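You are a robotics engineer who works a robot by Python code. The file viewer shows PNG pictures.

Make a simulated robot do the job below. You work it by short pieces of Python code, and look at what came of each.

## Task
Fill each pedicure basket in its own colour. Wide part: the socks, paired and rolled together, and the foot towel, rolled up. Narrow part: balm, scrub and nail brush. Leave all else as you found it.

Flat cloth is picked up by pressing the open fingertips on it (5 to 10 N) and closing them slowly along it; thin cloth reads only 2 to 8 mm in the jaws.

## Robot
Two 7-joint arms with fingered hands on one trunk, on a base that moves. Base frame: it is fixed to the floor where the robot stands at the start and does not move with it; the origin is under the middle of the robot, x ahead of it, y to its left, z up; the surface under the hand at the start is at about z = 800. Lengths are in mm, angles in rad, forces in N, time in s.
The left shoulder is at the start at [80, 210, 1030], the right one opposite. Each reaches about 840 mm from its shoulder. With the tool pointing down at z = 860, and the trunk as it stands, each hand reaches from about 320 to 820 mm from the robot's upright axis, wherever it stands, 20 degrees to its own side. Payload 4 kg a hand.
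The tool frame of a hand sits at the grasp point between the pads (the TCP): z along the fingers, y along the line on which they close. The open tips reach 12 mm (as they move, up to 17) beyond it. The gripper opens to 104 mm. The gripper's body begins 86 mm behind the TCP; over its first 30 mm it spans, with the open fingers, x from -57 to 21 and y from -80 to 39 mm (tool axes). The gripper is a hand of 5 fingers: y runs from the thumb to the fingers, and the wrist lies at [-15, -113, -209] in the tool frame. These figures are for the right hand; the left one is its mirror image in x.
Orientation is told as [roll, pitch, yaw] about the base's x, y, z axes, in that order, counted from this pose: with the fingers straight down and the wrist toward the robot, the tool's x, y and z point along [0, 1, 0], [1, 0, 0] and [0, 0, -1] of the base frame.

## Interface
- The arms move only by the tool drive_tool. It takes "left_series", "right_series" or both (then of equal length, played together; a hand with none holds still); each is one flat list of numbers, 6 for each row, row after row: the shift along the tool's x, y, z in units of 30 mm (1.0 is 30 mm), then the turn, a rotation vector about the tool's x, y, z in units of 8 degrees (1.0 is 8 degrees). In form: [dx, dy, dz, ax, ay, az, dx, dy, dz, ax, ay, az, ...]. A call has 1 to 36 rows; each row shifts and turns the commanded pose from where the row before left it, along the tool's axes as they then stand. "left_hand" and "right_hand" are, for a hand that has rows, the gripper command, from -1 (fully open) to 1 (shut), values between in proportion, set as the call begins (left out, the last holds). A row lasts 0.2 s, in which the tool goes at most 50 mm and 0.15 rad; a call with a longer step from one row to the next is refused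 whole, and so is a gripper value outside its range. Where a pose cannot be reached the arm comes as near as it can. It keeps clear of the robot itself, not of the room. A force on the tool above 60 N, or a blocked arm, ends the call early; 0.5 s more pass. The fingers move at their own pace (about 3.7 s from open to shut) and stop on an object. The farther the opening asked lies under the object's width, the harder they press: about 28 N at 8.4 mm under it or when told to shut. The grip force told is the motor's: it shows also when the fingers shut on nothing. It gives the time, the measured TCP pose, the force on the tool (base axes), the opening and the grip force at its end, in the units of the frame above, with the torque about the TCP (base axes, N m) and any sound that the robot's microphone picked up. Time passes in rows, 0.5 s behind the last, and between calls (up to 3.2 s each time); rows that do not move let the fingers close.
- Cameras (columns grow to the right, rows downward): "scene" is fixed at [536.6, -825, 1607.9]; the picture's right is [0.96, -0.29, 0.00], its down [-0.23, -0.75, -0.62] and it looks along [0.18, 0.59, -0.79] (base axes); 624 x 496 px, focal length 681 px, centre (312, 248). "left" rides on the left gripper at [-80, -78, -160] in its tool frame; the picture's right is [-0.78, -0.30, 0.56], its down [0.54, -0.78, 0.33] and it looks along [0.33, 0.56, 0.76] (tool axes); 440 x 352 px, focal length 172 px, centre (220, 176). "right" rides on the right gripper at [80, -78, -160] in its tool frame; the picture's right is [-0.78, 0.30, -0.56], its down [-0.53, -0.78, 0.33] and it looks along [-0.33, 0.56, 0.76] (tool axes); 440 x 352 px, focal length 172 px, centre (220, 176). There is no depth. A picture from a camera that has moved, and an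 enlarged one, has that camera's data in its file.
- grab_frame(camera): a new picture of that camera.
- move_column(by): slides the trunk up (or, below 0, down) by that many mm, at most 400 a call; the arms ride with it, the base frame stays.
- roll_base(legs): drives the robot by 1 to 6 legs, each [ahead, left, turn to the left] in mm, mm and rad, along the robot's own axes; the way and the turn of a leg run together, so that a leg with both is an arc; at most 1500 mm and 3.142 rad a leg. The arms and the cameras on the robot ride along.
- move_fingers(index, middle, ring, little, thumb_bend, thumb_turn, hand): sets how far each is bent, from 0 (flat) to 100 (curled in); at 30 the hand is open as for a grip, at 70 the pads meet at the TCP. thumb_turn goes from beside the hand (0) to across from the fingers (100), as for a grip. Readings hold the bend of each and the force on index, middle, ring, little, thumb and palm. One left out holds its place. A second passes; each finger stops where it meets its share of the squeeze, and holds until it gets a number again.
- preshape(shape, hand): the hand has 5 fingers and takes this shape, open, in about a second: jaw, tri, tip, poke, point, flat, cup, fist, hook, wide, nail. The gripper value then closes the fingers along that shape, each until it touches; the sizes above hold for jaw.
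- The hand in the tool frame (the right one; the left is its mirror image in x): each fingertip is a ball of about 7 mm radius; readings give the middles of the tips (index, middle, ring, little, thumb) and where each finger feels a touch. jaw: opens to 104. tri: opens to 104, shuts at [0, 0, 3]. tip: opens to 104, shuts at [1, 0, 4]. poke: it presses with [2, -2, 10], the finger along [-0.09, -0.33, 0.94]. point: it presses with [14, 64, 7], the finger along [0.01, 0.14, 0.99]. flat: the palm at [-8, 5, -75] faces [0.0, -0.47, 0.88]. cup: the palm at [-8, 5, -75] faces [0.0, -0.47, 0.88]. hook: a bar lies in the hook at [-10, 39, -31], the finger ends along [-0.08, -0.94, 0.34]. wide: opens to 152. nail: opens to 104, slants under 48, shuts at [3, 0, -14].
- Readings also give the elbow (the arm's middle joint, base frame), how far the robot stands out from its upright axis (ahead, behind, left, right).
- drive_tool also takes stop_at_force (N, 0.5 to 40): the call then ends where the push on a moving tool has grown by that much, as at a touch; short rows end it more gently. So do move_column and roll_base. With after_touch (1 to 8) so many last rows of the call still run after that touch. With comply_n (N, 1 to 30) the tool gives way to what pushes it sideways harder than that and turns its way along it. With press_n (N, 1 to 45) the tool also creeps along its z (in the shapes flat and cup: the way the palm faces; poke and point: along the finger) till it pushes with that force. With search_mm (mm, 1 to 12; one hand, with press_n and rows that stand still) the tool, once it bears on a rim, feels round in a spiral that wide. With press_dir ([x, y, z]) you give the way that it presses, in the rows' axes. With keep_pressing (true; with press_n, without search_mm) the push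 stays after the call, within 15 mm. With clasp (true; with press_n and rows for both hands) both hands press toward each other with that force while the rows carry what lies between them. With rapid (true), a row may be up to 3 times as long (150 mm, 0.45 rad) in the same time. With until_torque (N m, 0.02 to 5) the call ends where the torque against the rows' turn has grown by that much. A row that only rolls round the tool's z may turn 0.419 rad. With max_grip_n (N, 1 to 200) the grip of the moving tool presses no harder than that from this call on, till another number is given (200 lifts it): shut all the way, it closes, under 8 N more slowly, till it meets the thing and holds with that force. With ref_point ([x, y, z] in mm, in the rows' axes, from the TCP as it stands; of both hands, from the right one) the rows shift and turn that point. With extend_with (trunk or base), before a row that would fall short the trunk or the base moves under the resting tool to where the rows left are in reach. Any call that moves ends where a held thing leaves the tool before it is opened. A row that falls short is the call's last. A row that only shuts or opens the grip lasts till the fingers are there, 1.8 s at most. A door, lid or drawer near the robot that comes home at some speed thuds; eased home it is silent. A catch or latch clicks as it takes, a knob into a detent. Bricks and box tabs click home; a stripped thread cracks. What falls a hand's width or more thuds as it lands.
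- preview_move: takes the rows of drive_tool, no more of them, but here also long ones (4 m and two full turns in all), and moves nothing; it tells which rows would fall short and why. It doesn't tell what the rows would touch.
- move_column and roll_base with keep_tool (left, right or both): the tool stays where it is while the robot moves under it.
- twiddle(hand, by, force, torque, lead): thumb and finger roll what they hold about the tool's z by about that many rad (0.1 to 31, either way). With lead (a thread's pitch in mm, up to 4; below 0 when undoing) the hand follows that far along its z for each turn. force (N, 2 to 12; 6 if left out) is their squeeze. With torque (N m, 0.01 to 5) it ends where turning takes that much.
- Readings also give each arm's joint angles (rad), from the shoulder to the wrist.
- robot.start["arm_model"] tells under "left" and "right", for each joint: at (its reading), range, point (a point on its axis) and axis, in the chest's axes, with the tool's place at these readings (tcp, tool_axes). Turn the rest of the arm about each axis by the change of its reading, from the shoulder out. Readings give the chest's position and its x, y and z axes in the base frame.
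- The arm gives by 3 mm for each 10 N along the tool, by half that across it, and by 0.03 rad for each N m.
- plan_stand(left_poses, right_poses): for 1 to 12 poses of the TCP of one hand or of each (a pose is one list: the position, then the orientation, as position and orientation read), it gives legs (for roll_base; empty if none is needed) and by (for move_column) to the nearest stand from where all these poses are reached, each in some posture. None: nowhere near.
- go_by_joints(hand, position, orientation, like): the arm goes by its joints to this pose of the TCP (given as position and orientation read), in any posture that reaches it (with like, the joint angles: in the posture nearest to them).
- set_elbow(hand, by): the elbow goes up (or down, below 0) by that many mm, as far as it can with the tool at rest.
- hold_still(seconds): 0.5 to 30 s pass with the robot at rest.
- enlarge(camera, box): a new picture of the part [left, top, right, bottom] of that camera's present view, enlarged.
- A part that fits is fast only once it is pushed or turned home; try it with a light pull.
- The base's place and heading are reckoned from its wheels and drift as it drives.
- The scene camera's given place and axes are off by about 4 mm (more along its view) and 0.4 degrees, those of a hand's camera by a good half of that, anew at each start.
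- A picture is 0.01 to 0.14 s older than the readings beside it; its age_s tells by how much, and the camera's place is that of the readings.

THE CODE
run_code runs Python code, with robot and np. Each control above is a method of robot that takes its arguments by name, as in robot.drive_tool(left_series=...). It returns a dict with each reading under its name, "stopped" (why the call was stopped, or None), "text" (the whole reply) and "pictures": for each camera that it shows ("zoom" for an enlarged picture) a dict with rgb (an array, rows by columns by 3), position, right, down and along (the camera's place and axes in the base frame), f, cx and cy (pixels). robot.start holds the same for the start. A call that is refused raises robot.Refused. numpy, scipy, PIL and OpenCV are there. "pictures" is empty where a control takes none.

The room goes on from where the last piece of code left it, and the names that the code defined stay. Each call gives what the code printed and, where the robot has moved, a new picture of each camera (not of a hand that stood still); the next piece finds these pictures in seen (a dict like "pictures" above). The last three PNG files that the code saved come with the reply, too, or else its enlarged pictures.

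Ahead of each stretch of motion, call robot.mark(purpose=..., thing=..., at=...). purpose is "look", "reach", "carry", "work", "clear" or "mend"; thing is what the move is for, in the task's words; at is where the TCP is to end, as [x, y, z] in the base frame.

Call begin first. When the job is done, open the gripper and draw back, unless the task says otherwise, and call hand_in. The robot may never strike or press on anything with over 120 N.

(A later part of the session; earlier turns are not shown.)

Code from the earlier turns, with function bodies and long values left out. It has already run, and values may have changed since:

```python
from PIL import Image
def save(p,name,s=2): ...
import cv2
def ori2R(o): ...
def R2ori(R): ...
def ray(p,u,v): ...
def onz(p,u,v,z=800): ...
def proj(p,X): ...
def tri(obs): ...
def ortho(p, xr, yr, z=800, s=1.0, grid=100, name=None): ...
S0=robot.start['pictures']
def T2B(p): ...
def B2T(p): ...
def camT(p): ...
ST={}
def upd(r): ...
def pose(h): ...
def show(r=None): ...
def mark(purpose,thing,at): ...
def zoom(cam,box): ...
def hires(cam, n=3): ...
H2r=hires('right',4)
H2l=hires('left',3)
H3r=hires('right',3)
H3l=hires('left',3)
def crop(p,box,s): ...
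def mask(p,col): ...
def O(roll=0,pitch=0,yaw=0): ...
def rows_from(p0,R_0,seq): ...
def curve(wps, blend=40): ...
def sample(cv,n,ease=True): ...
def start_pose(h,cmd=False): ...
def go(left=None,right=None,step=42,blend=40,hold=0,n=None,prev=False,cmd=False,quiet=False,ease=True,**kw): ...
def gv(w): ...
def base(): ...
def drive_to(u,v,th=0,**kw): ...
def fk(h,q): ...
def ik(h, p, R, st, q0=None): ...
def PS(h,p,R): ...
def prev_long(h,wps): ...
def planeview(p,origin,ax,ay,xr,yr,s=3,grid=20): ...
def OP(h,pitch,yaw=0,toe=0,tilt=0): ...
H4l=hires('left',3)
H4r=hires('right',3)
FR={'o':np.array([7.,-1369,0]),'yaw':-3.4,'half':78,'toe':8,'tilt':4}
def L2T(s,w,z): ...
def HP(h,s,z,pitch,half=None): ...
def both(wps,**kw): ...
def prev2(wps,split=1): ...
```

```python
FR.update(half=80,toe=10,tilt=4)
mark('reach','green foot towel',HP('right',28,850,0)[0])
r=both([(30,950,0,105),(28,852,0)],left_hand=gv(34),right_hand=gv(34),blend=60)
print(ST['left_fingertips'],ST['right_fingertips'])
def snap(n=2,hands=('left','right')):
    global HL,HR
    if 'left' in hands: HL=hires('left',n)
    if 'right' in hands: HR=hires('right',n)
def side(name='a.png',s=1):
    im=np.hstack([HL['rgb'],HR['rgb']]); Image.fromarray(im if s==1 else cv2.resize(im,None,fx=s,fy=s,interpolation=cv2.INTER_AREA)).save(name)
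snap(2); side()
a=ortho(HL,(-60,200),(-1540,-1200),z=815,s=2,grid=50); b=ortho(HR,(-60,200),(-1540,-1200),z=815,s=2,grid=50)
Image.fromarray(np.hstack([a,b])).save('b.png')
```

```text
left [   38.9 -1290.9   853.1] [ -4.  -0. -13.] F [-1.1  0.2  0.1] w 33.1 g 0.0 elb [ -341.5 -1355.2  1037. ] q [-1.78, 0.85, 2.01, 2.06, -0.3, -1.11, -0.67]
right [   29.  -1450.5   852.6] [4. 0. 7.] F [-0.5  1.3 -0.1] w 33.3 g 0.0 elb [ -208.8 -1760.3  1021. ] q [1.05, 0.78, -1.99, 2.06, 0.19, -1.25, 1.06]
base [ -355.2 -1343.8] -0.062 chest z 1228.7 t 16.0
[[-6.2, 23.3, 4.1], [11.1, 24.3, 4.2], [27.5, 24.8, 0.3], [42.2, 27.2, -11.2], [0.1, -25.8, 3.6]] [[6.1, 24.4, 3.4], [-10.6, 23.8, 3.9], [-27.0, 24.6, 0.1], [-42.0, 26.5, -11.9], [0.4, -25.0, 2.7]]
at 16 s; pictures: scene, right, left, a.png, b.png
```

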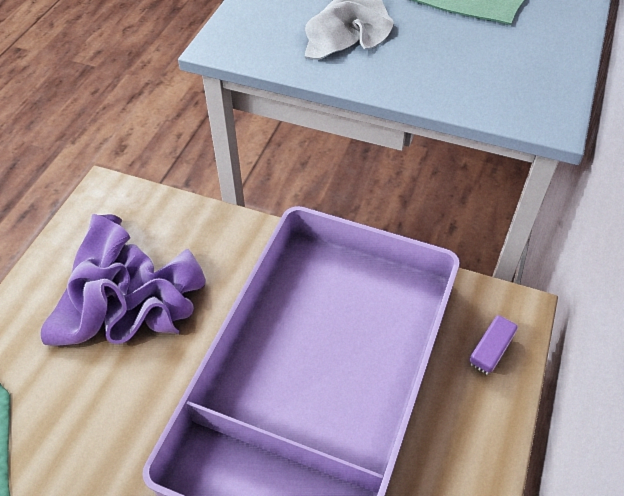

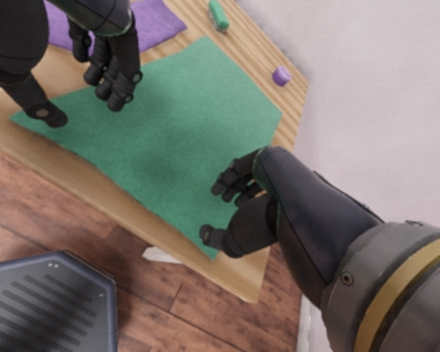

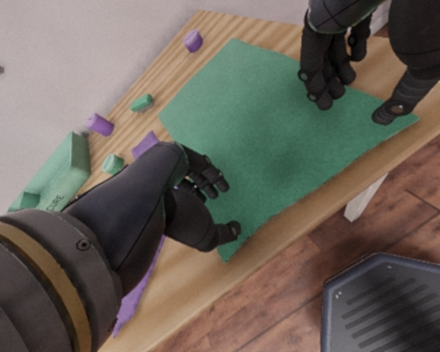

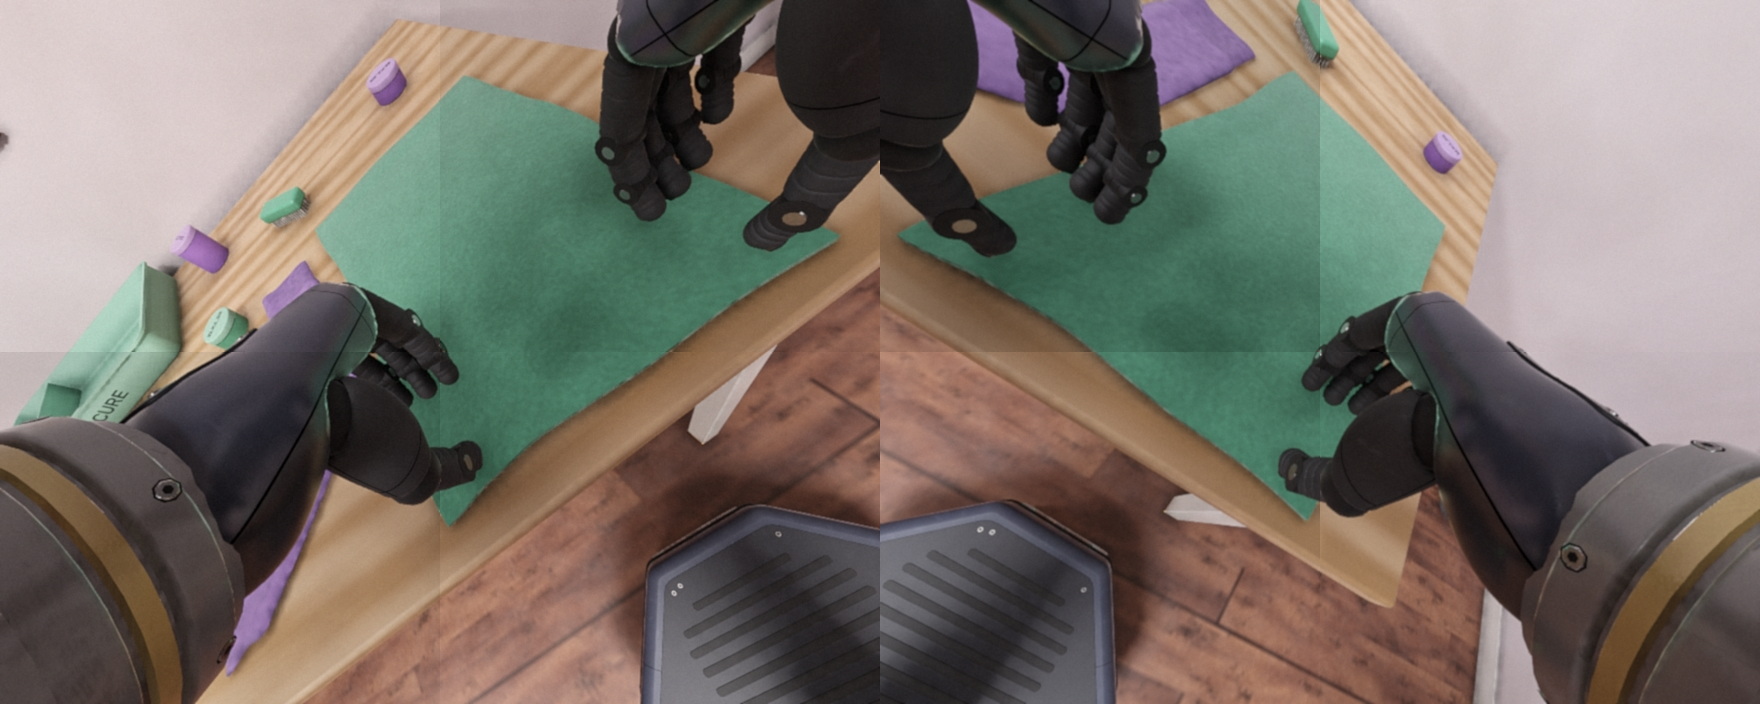

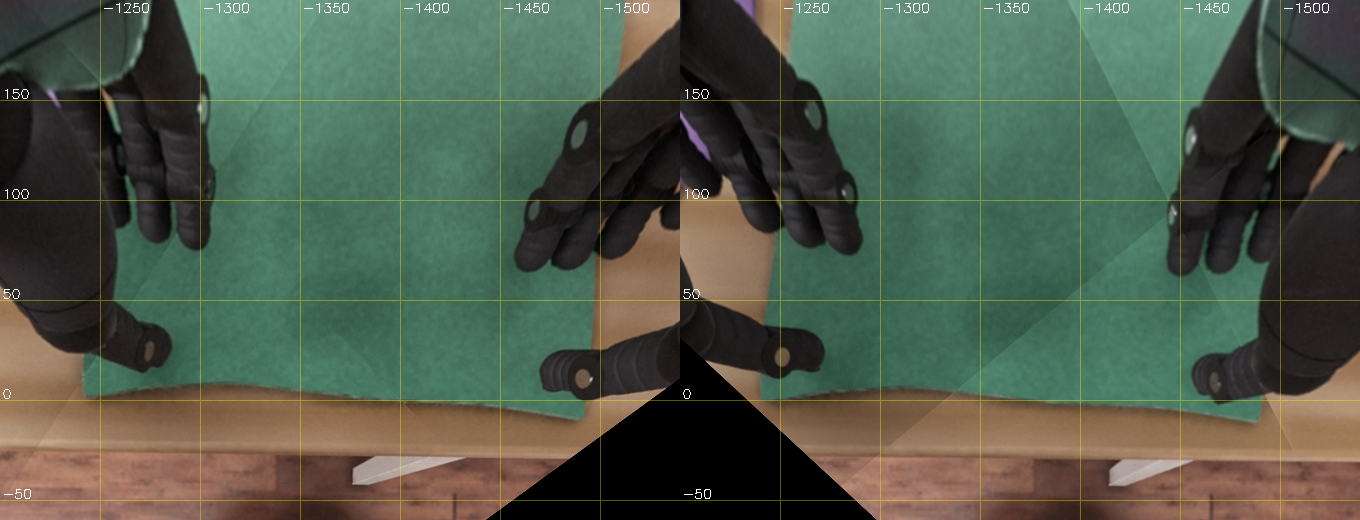

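```python
FR['o']=np.array([6.,-1369,0]);FR['yaw']=-4.5
mark('reach','green foot towel',HP('right',28,814,0)[0])
r=both([(27,822,0)],n=3,ease=False,stop_at_force=6,quiet=True)
r=both([(27,822,0)],n=1,hold=5,press_n=6)
def ff():
    for h in('left','right'): print(h,'ff',ST[h+'_finger forces'],'tips',[(pose(h)[0]+pose(h)[1]@np.array(t)).round(1).tolist() for t in np.array(ST[h+'_fingertips'])[[0,1,2,4]]])
ff()
```

```text
left [   39.1 -1292.3   815. ] [ -4.  -0. -14.] F [-1.2  1.1  5.6] w 34.6 g 0.0 elb [ -335.8 -1364.6  1046. ] q [-1.75, 0.88, 2.11, 1.96, -0.22, -0.99, -0.81]
right [   26.3 -1450.1   814.7] [ 4. -0.  6.] F [0.1 2.1 6.4] w 33.8 g 0.1 elb [ -222.  -1757.6  1015. ] q [1.11, 0.74, -2.12, 1.97, 0.07, -1.14, 1.12]
base [ -355.2 -1343.8] -0.062 chest z 1230.0 t 19.4
left ff [0.0, 0.1, 0.1, 0.0, 0.0, 0.1] tips [[60.1, -1304.3, 811.4], [65.3, -1287.8, 810.1], [69.8, -1271.8, 813.0], [14.2, -1285.9, 813.4]]
right ff [0.1, 0.1, 0.1, 0.1, 0.0, 0.0] tips [[50.0, -1441.4, 811.9], [51.0, -1458.0, 810.2], [53.4, -1474.5, 812.8], [1.4, -1451.9, 811.9]]
at 19 s; pictures: scene, right, left
```

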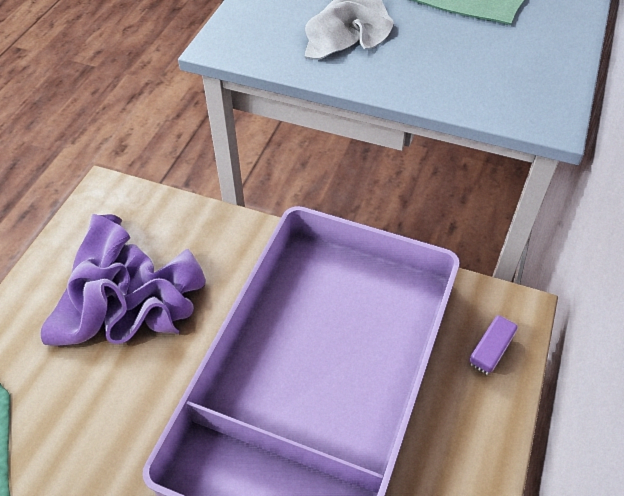

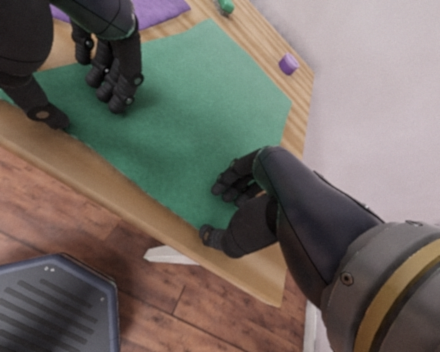

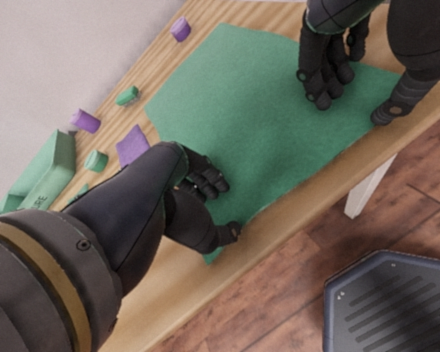

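```python
def still(n,hands=('left','right'),**kw):
    r=upd(robot.drive_tool(**{h+'_series':[0.]*6*n for h in hands},**kw)); show(r); return r
mark('work','green foot towel',HP('right',28,814,0)[0])
r=still(7,left_hand=1,right_hand=1,press_n=6); ff()
def zoomtips(name='a.png',box=(150,130,300,280),s=1.6):
    global ZL,ZR
    ZL=zoom('left',[440-box[2],box[1],440-box[0],box[3]]);ZR=zoom('right',list(box))
    im=np.hstack([ZL['rgb'],ZR['rgb']]);im=(255*(im/255.)**0.8).astype(np.uint8)
    Image.fromarray(cv2.resize(im,None,fx=s,fy=s,interpolation=cv2.INTER_CUBIC)).save(name)
zoomtips(box=(0,60,290,292),s=1.8)
```

```text
left [   39.1 -1293.2   814.4] [ -4.   0. -14.] F [-2.4 -3.2  4.6] w 0.0 g 28.3 elb [ -335. -1364.  1045.] q [-1.75, 0.87, 2.11, 1.96, -0.22, -1.0, -0.81]
right [   25.9 -1448.4   815.4] [ 4. -0.  6.] F [-0.2  3.3  6.2] w 0.0 g 28.1 elb [ -222.  -1757.6  1015. ] q [1.11, 0.74, -2.11, 1.97, 0.08, -1.14, 1.11]
base [ -355.2 -1343.8] -0.062 chest z 1229.8 t 23.7
left ff [0.0, 0.1, 0.1, 0.0, 0.0, 0.0] tips [[36.0, -1300.0, 811.0], [44.2, -1280.7, 810.1], [45.1, -1267.6, 812.4], [44.1, -1292.8, 815.6]]
right ff [0.0, 0.0, 0.0, 0.1, 0.0, 0.0] tips [[29.8, -1440.3, 811.2], [31.9, -1460.7, 810.4], [28.0, -1476.7, 813.2], [15.3, -1449.4, 811.2]]
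at 24 s; pictures: scene, right, left, a.png
```

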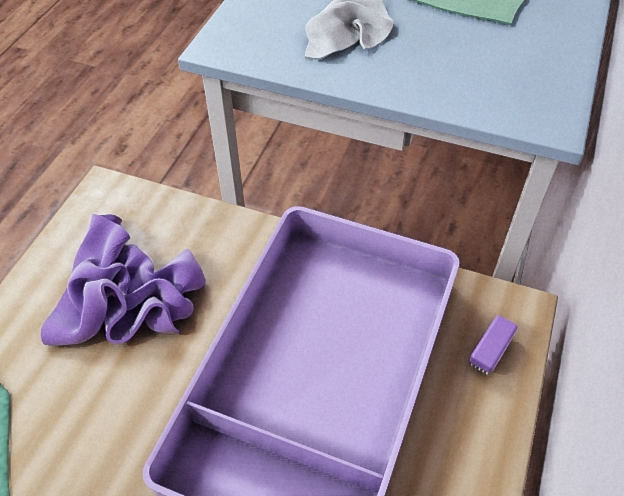

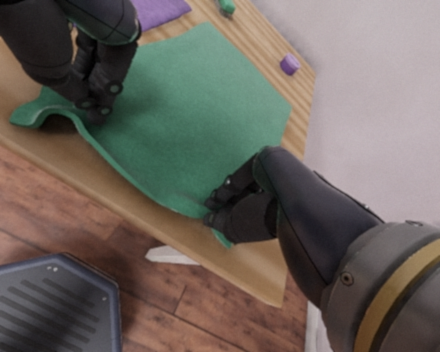

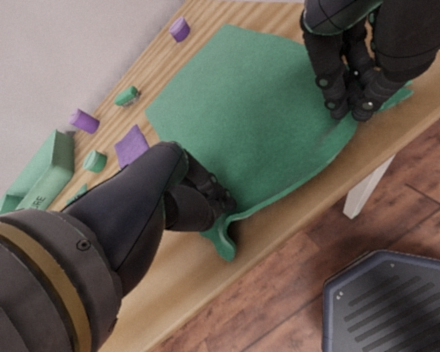

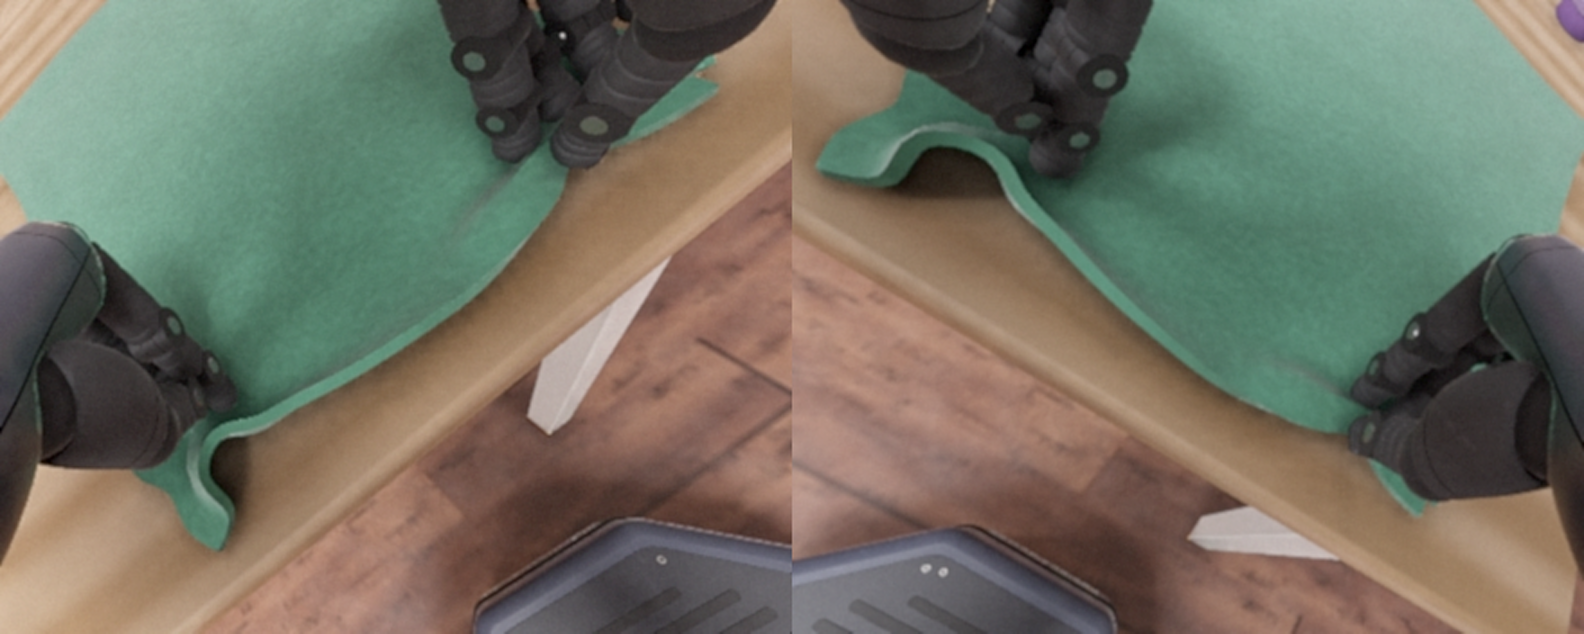

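```python
def zpt(cam,X,half=36):
    p=camT(robot.grab_frame(camera=cam)['pictures'][cam]); u,v=proj(p,X)
    hw=half*1.25; u=np.clip(u,hw,p['rgb'].shape[1]-hw); v=np.clip(v,half,p['rgb'].shape[0]-half)
    return zoom(cam,[float(u-hw),float(v-half),float(u+hw),float(v+half)])
def bright(im,g=0.7): return (255*(im/255.)**g).astype(np.uint8)
def quad(name='a.png',half=40,off=(0,0,0),s=1.5):
    global Q4
    Q4=[[zpt(c,pose(h)[0]+np.array(off),half) for c in('left','right')] for h in('left','right')]
    im=np.vstack([np.hstack([q['rgb'] for q in row]) for row in Q4])
    Image.fromarray(cv2.resize(bright(im),None,fx=s,fy=s,interpolation=cv2.INTER_CUBIC)).save(name)
quad()
print(ST['left_bend'],ST['right_bend'],ST['left_fingertips'],ST['right_fingertips'])
```

```text
[71.0, 71.0, 72.0, 72.0, 73.0, 100.0] [68.0, 71.0, 72.0, 72.0, 70.0, 100.0] [[-7.1, -1.3, 3.9], [13.7, 1.8, 3.4], [26.4, -0.6, 0.2], [42.2, 0.8, -12.4], [1.6, 4.7, -1.3]] [[7.3, 4.6, 4.8], [-13.2, 4.7, 4.0], [-28.5, -0.7, 0.0], [-42.2, 2.7, -11.6], [-0.3, -10.7, 4.1]]
at 24 s; pictures: a.png
```

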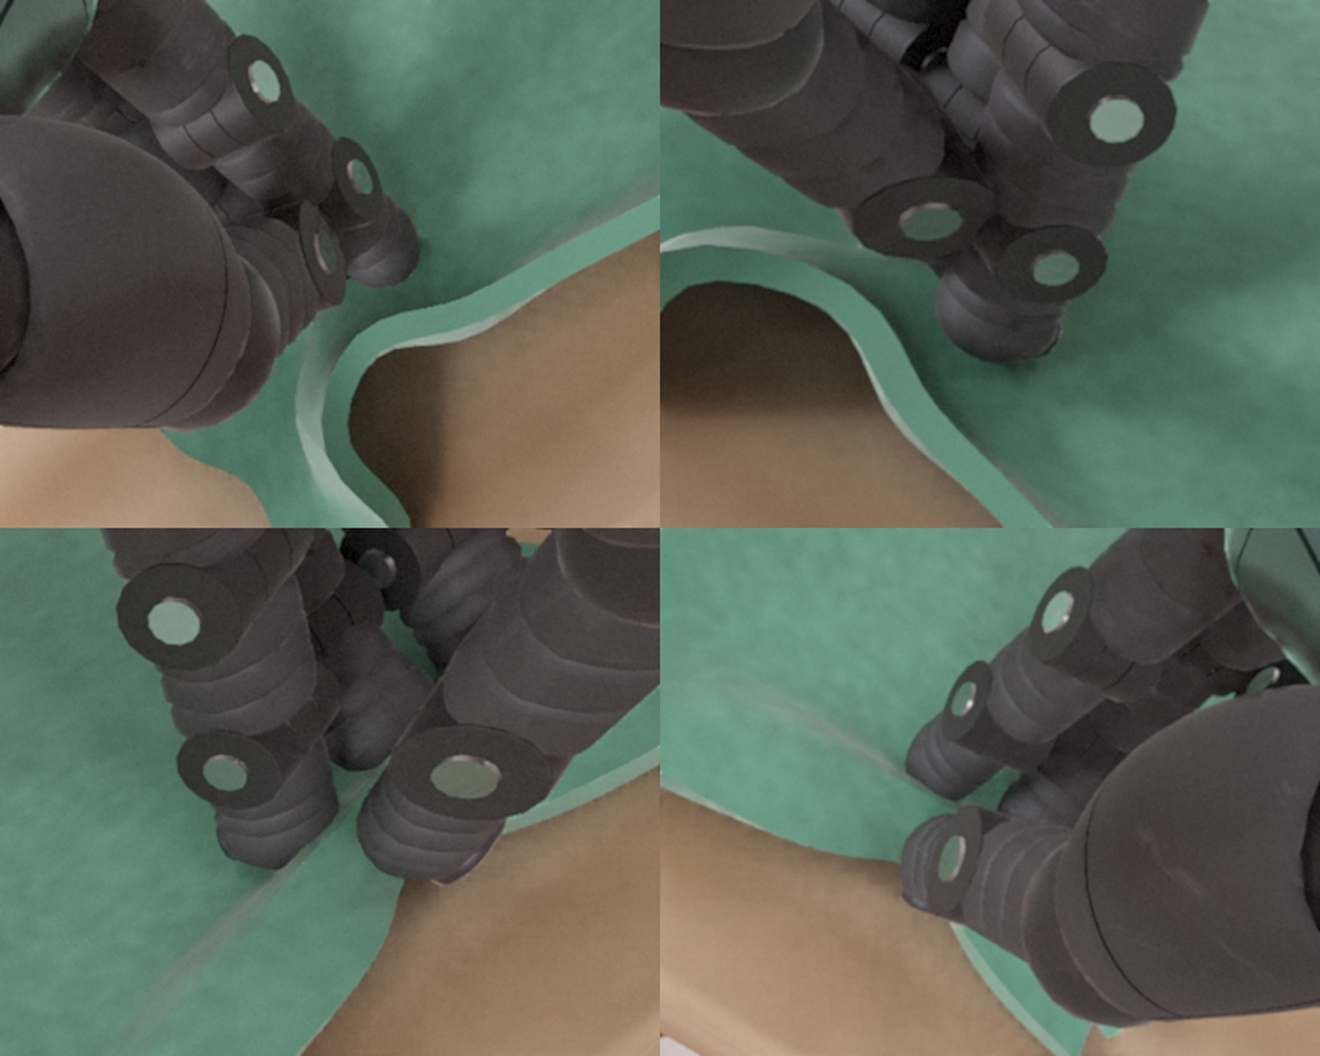

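```python
mark('work','green foot towel',HP('right',35,842,0)[0])
r=both([(33,842,0)],n=4,ease=False); ff()
zoomtips(box=(0,60,290,292),s=1.8)
```

```text
left [   44.5 -1291.2   841.1] [ -4.   0. -14.] F [-2.  -0.4 -0.6] w 0.0 g 3.8 elb [ -319.8 -1382.6  1064. ] q [-1.67, 0.95, 2.05, 2.01, -0.28, -1.06, -0.86]
right [   32.4 -1453.    839.3] [4. 0. 5.] F [-0.1  1.8 -1.6] w 0.0 g 28.1 elb [ -212.8 -1758.3  1019. ] q [1.06, 0.76, -2.02, 2.02, 0.15, -1.22, 1.07]
base [ -355.2 -1343.8] -0.062 chest z 1229.9 t 25.1
left ff [0.0, 0.1, 0.0, 0.1, 0.0, 0.0] tips [[44.4, -1299.5, 837.6], [49.9, -1280.5, 837.0], [54.8, -1265.7, 839.3], [50.2, -1290.2, 840.7]]
right ff [0.1, 0.0, 0.1, 0.0, 0.1, 0.0] tips [[36.2, -1445.0, 834.9], [37.7, -1460.9, 834.9], [34.4, -1481.4, 837.5], [21.2, -1453.3, 835.4]]
at 25 s; pictures: scene, right, left, a.png
```

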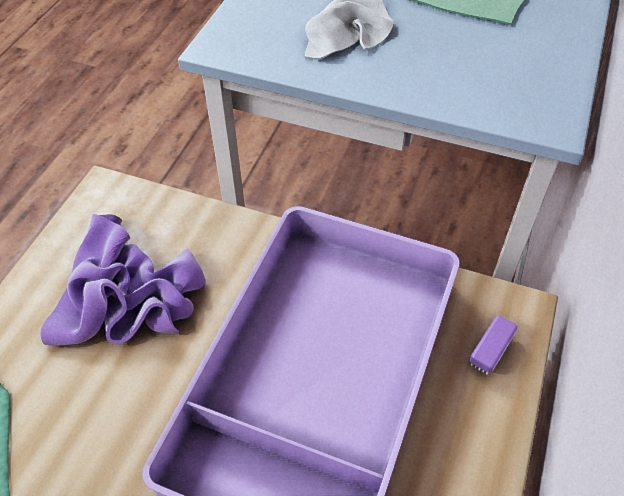

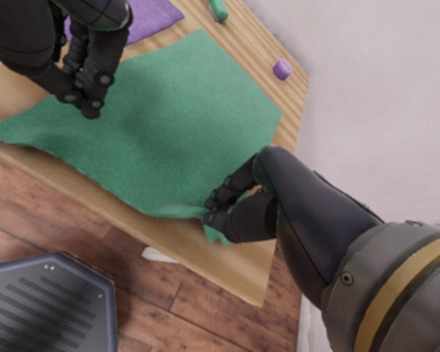

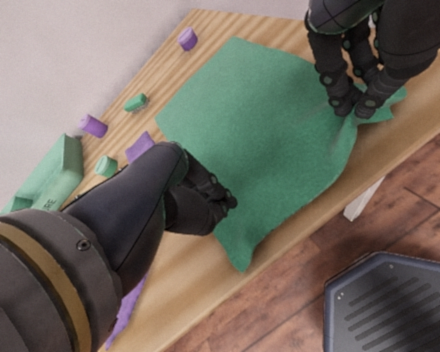

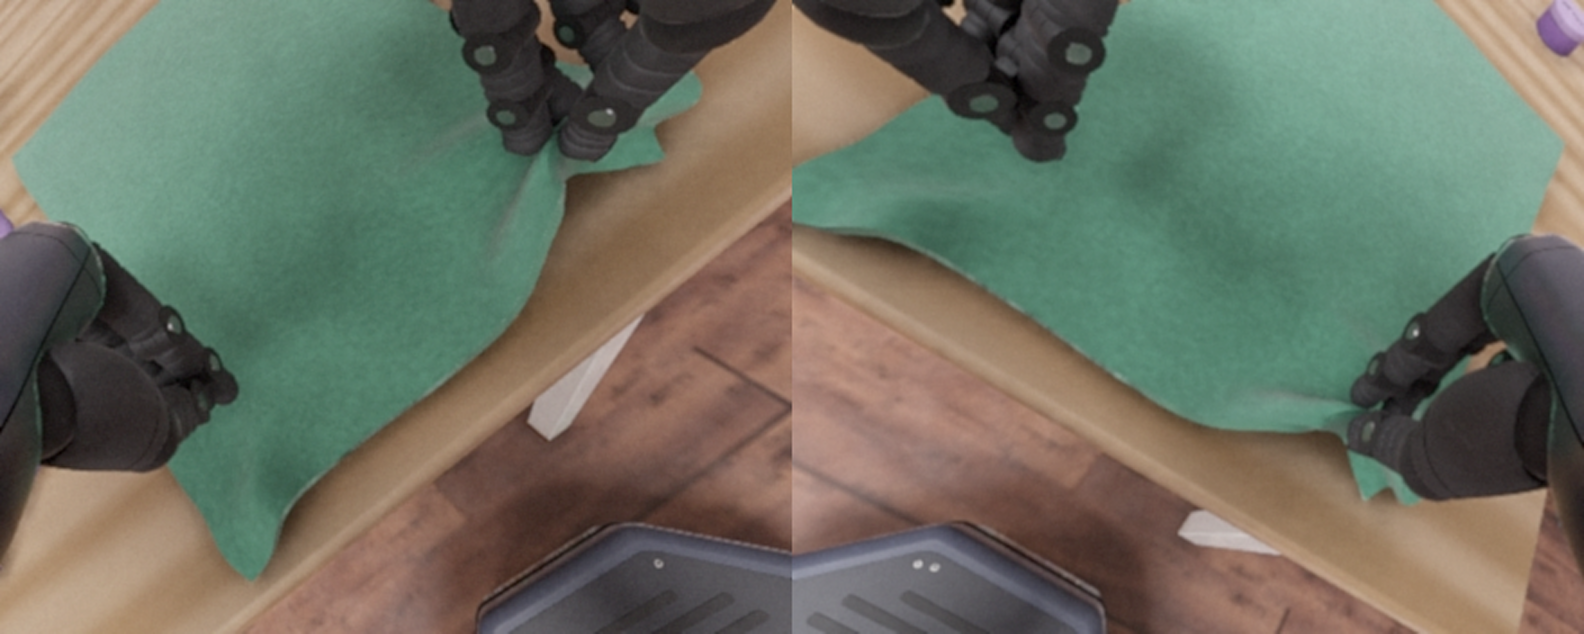

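```python
ZT=800.
snap(3)
def orth2(xr,yr,z=804,s=2,grid=50,name='b.png'):
    Image.fromarray(bright(np.hstack([ortho(HL,xr,yr,z=z,s=s,grid=grid),ortho(HR,xr,yr,z=z,s=s,grid=grid)]),0.85)).save(name)
orth2((-60,200),(-1540,-1200))
```

```text
at 25 s; pictures: b.png
```

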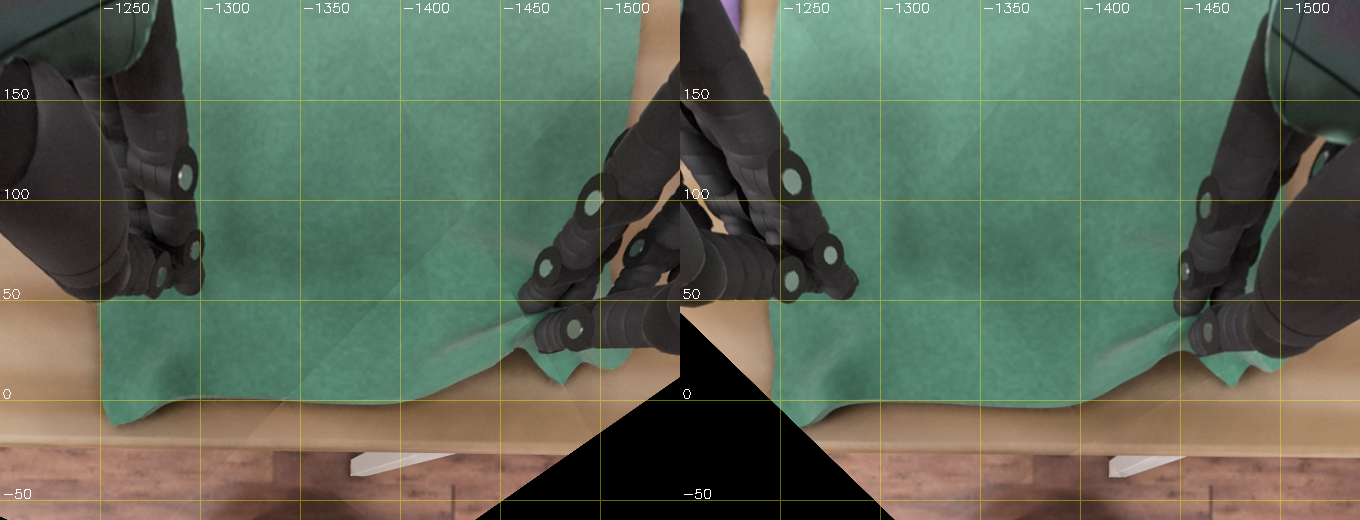

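```python
mark('mend','green foot towel',[29,-1294,814])
Rl=OP('left',-4,-4.5,10,2)
r=go(left=[([31,-1294,838],Rl),([29,-1294,830],Rl),([29,-1294,820],Rl)],n=7,left_hand=gv(34),blend=5,quiet=True)
r=still(5,['left'],press_n=7); ff()
```

```text
left [   29.9 -1293.4   815.7] [ -1.  -4. -14.] F [-1.6 -0.3  5.7] w 34.1 g 0.0 elb [ -334. -1397.  1095.] q [-1.72, 1.06, 2.25, 1.99, -0.12, -0.84, -1.11]
right [   32.4 -1452.6   838.9] [4. 0. 5.] F [ 0.4  1.1 -1.1] w 0.0 g 28.4 elb [ -212.6 -1756.9  1018. ] q [1.06, 0.76, -2.01, 2.02, 0.15, -1.22, 1.07]
base [ -355.2 -1343.8] -0.062 chest z 1229.7 t 28.6
left ff [0.0, 0.0, 0.1, 0.0, 0.0, 0.0] tips [[51.0, -1305.4, 813.1], [56.4, -1288.8, 812.1], [59.6, -1272.9, 815.5], [6.2, -1286.6, 811.0]]
right ff [0.0, 0.0, 0.0, 0.0, 0.0, 0.0] tips [[36.3, -1444.6, 834.5], [37.8, -1460.5, 834.5], [34.4, -1481.0, 837.1], [21.3, -1452.9, 835.0]]
at 29 s; pictures: scene, left
```

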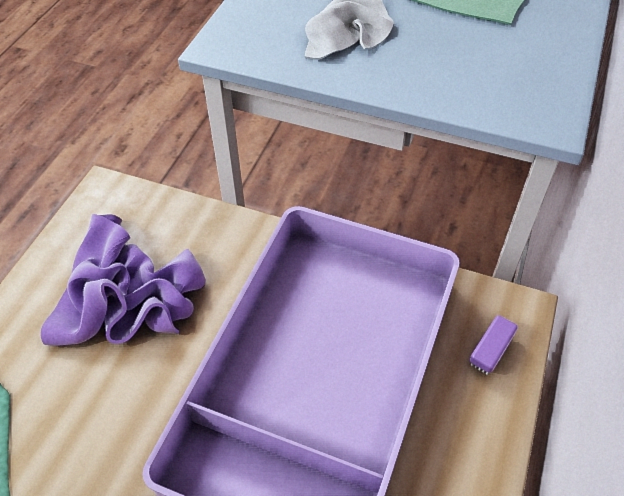

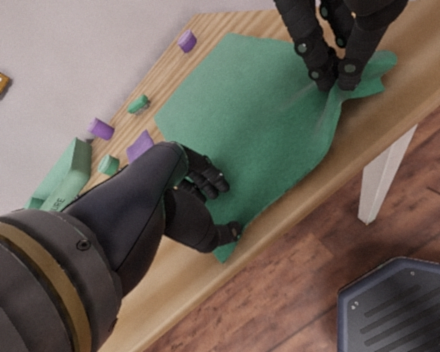

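```python
r=still(3,['left'],press_n=9)
r=still(7,['left'],left_hand=1,press_n=9,max_grip_n=16); ff()
quad()
```

```text
left [   29.9 -1293.2   815.3] [ -1.  -4. -14.] F [-3.1 -0.7  9.8] w 34.6 g 0.0 elb [ -333.4 -1397.8  1095. ] q [-1.72, 1.06, 2.25, 1.99, -0.12, -0.84, -1.11]
right [   32.2 -1452.6   839. ] [4. 0. 5.] F [ 0.4  1.1 -1.1] w 0.0 g 27.8 elb [ -212.  -1757.7  1018. ] q [1.06, 0.76, -2.01, 2.02, 0.15, -1.22, 1.07]
base [ -355.2 -1343.8] -0.062 chest z 1229.8 t 29.6
left [   30.7 -1294.5   816.3] [ -1.  -4. -14.] F [-1.6 -2.1  9.6] w 0.0 g 15.7 elb [ -335.4 -1396.8  1094. ] q [-1.73, 1.06, 2.25, 1.99, -0.11, -0.84, -1.11]
right [   32.3 -1452.6   838.9] [4. 0. 5.] F [ 0.3  2.  -1.2] w 0.0 g 27.6 elb [ -212.6 -1756.9  1018. ] q [1.06, 0.76, -2.01, 2.02, 0.16, -1.22, 1.07]
base [ -355.2 -1343.8] -0.062 chest z 1229.7 t 33.0
left ff [0.0, 0.1, 0.1, 0.0, 0.0, 0.0] tips [[34.6, -1298.0, 813.0], [35.8, -1285.4, 810.8], [38.1, -1267.1, 814.5], [19.8, -1289.8, 811.9]]
right ff [0.0, 0.0, 0.0, 0.1, 0.0, 0.0] tips [[36.1, -1444.6, 834.5], [37.7, -1460.4, 834.5], [34.3, -1481.0, 837.1], [21.2, -1452.9, 835.0]]
at 33 s; pictures: scene, left, a.png
```

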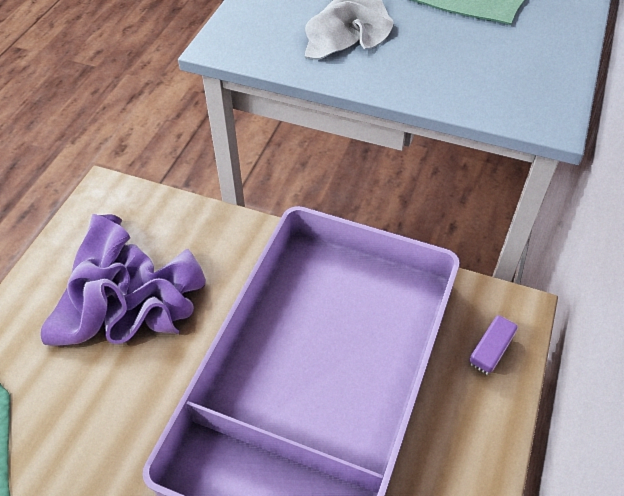

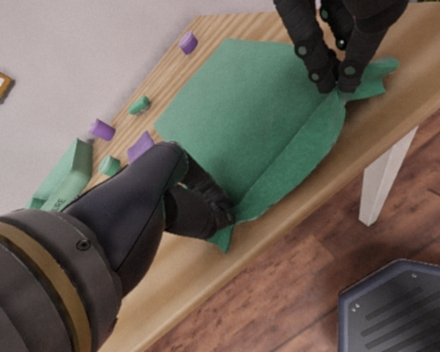

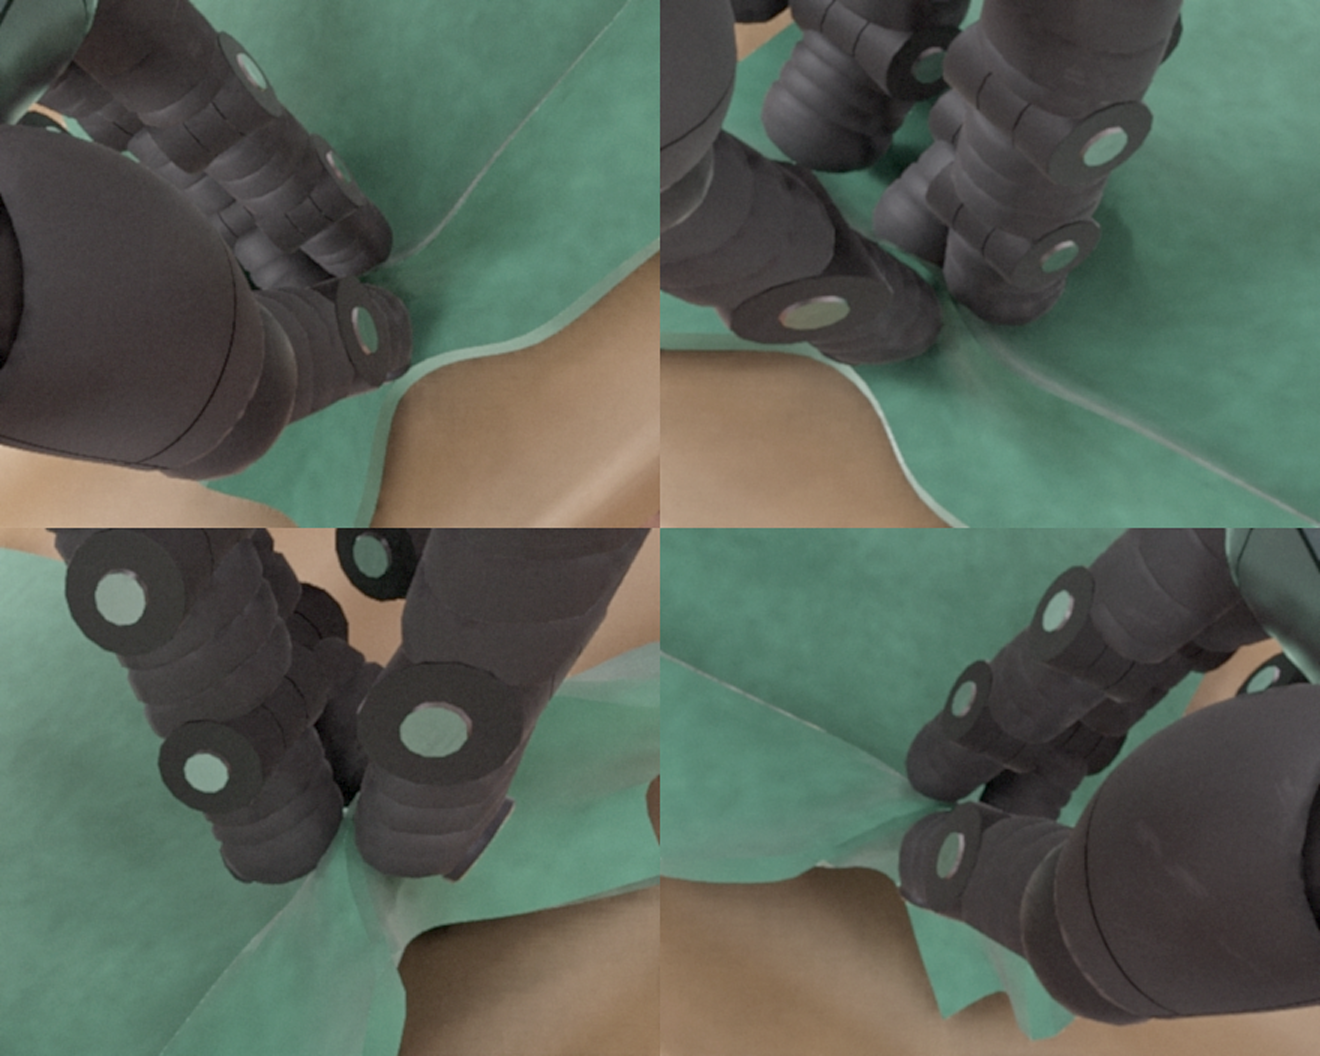

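```python
FR.update(o=np.array([4.,-1371,0]),yaw=-3.6,half=79,toe=10,tilt=3)
mark('work','green foot towel',HP('right',86,828,30)[0])
L=[HP('left',38,838,2),HP('left',58,848,14),HP('left',78,840,25),HP('left',86,828,30)]
Rr=[HP('right',40,843,3),HP('right',58,848,14),HP('right',78,840,25),HP('right',86,828,30)]
go(left=L,right=Rr,step=22,blend=15,prev=True)
r=go(left=L,right=Rr,step=22,blend=15); ff()
zoomtips(box=(0,40,320,296),s=1.8)
```

```text
11 rows: every row is in reach
left fingertips at the last pose, as now bent (base frame): [[-276.0, -1052.0, 818.0], [-268.0, -1043.0, 816.0], [-255.0, -1030.0, 818.0], [-237.0, -1026.0, 826.0], [-281.0, -1039.0, 825.0]]
right fingertips at the last pose, as now bent (base frame): [[-370.0, -1165.0, 822.0], [-378.0, -1179.0, 821.0], [-392.0, -1194.0, 825.0], [-393.0, -1211.0, 832.0], [-385.0, -1164.0, 830.0]]
left [   94.4 -1297.7   823.5] [ -9.  30. -15.] F [-1.4 -0.1  0.1] w 0.0 g 15.9 elb [ -140.8 -1400.   1142. ] q [-1.01, 1.26, 1.85, 1.46, -1.09, -1.26, -0.71]
right [   85.8 -1455.5   828.6] [ 9. 29.  8.] F [0.9 1.  3.7] w 0.0 g 28.3 elb [ -114.9 -1718.9  1044. ] q [0.61, 0.91, -1.46, 1.48, 0.92, -1.41, 0.71]
base [ -355.2 -1343.8] -0.062 chest z 1228.9 t 35.7
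left ff [0.0, 0.0, 0.0, 0.0, 0.1, 0.1] tips [[95.2, -1300.4, 818.4], [94.7, -1288.7, 818.8], [99.2, -1270.1, 818.6], [81.9, -1293.1, 826.4]]
right ff [0.0, 0.0, 0.0, 0.1, 0.1, 0.0] tips [[86.9, -1447.3, 823.2], [88.4, -1463.1, 821.9], [86.9, -1483.7, 825.1], [74.5, -1455.0, 829.7]]
at 36 s; pictures: scene, right, left, a.png
```

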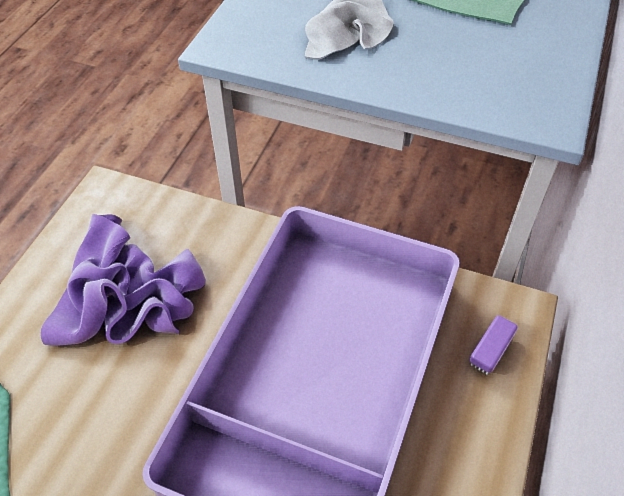

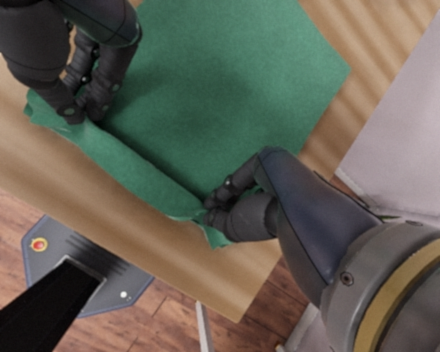

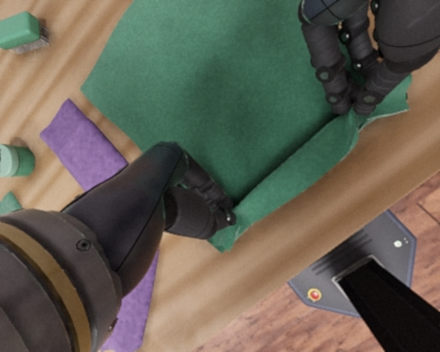

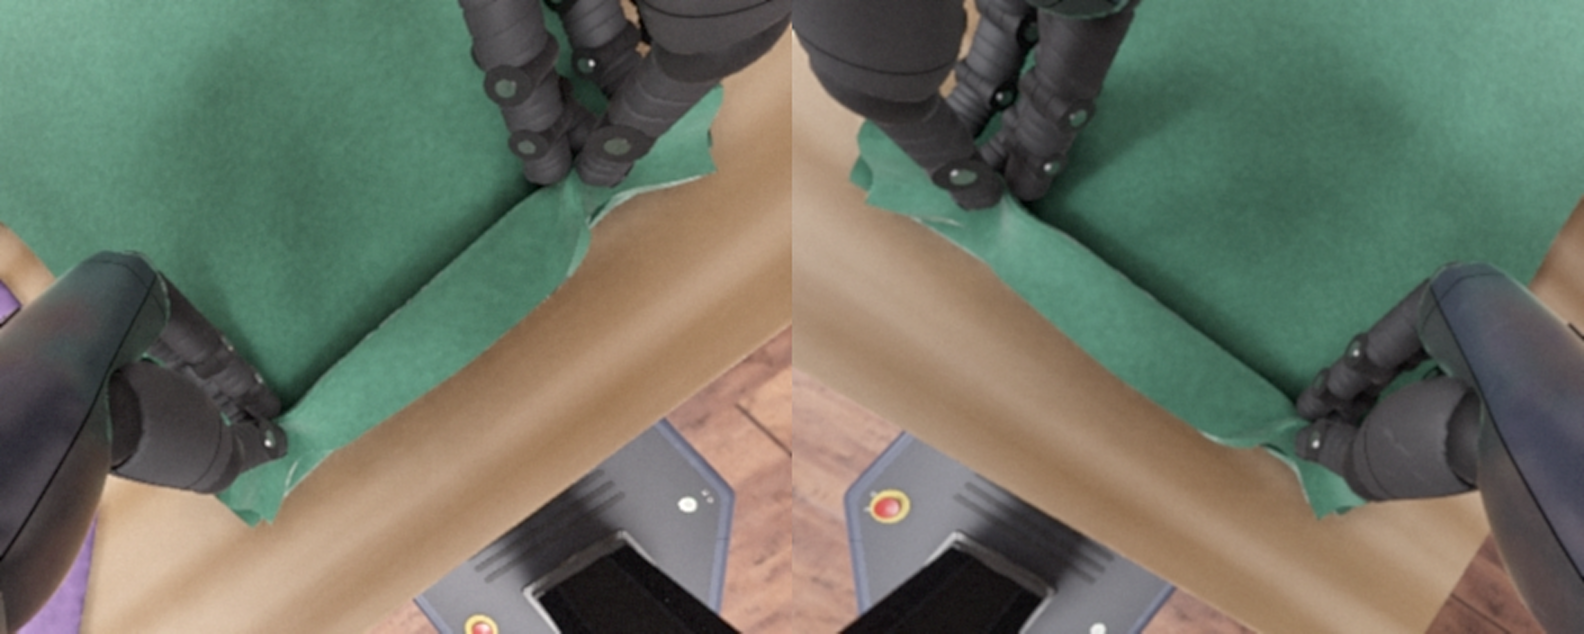

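```python
mark('work','green foot towel',HP('right',90,862,15)[0])
r=both([(88,833,30)],n=1,hold=3,left_hand=gv(30),right_hand=gv(30),quiet=True)
r=both([(98,848,25),(92,866,10)],step=20,blend=10,left_hand=gv(56),right_hand=gv(56))
zoomtips(box=(0,40,320,296),s=1.8)
```

```text
left [  100.5 -1298.7   866.6] [ -4.  10. -14.] F [-2.1  0.4 -0.5] w 54.6 g 0.0 elb [ -209.  -1422.2  1147. ] q [-1.26, 1.27, 1.87, 1.8, -0.77, -1.1, -0.92]
right [   90.8 -1455.7   866.1] [ 5. 10.  7.] F [0.3 3.1 1.7] w 54.9 g 0.0 elb [ -144.4 -1744.6  1042. ] q [0.77, 0.9, -1.6, 1.8, 0.6, -1.32, 0.88]
base [ -355.2 -1343.8] -0.062 chest z 1228.8 t 39.3
at 39 s; pictures: scene, right, left, a.png
```

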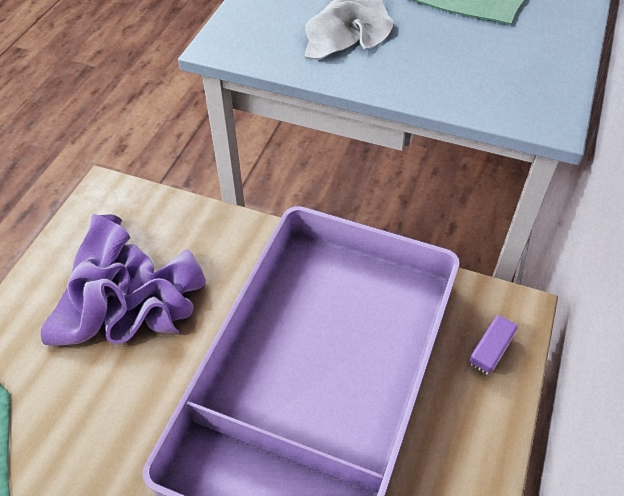

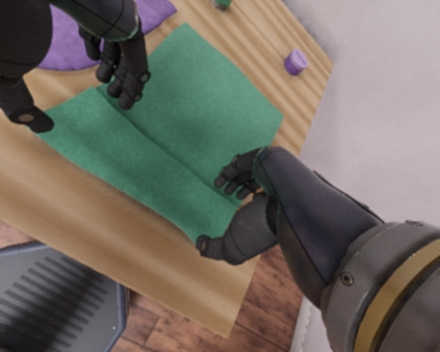

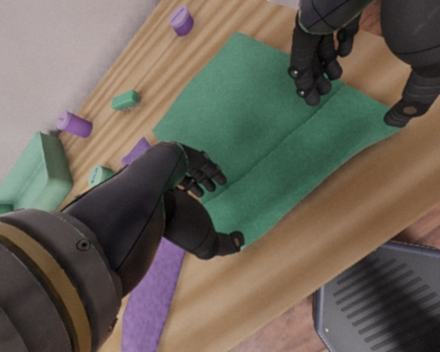

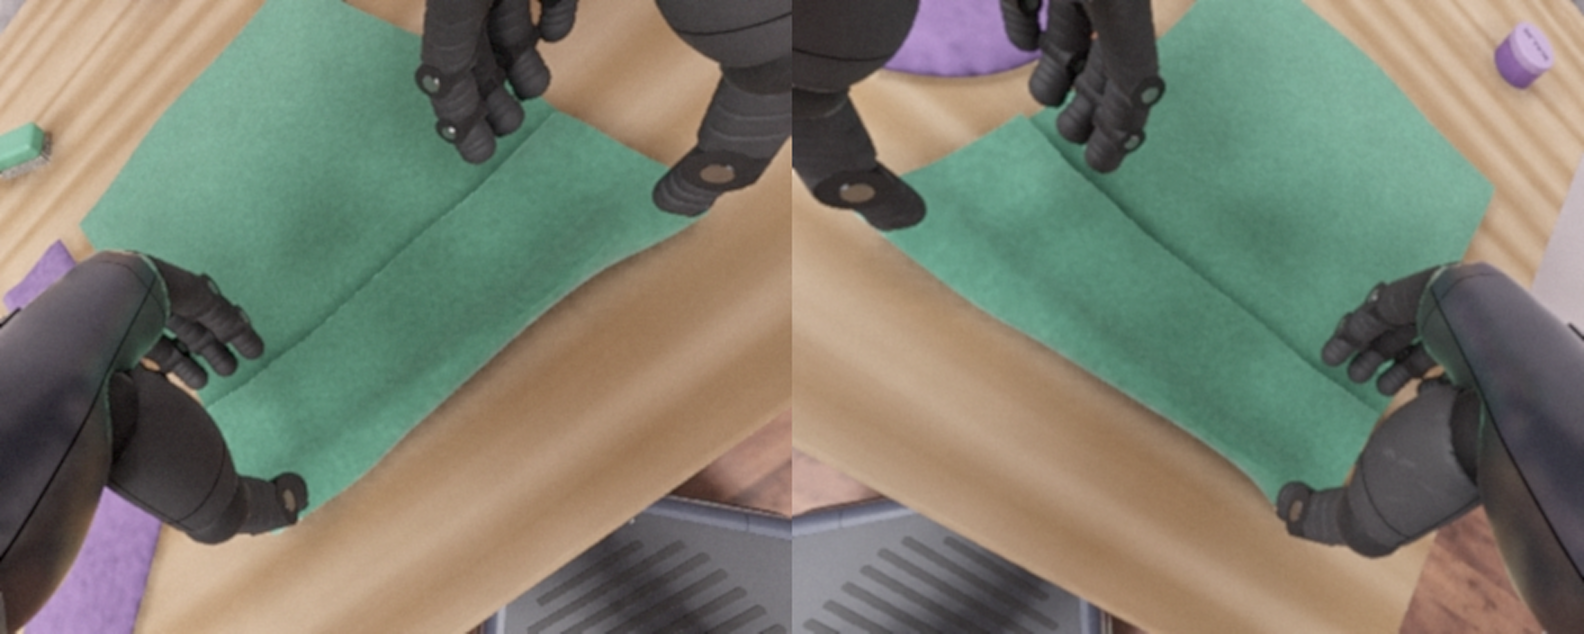

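```python
snap(3); orth2((0,420),(-1540,-1200),z=809,s=2)
```

```text
at 39 s; pictures: b.png
```

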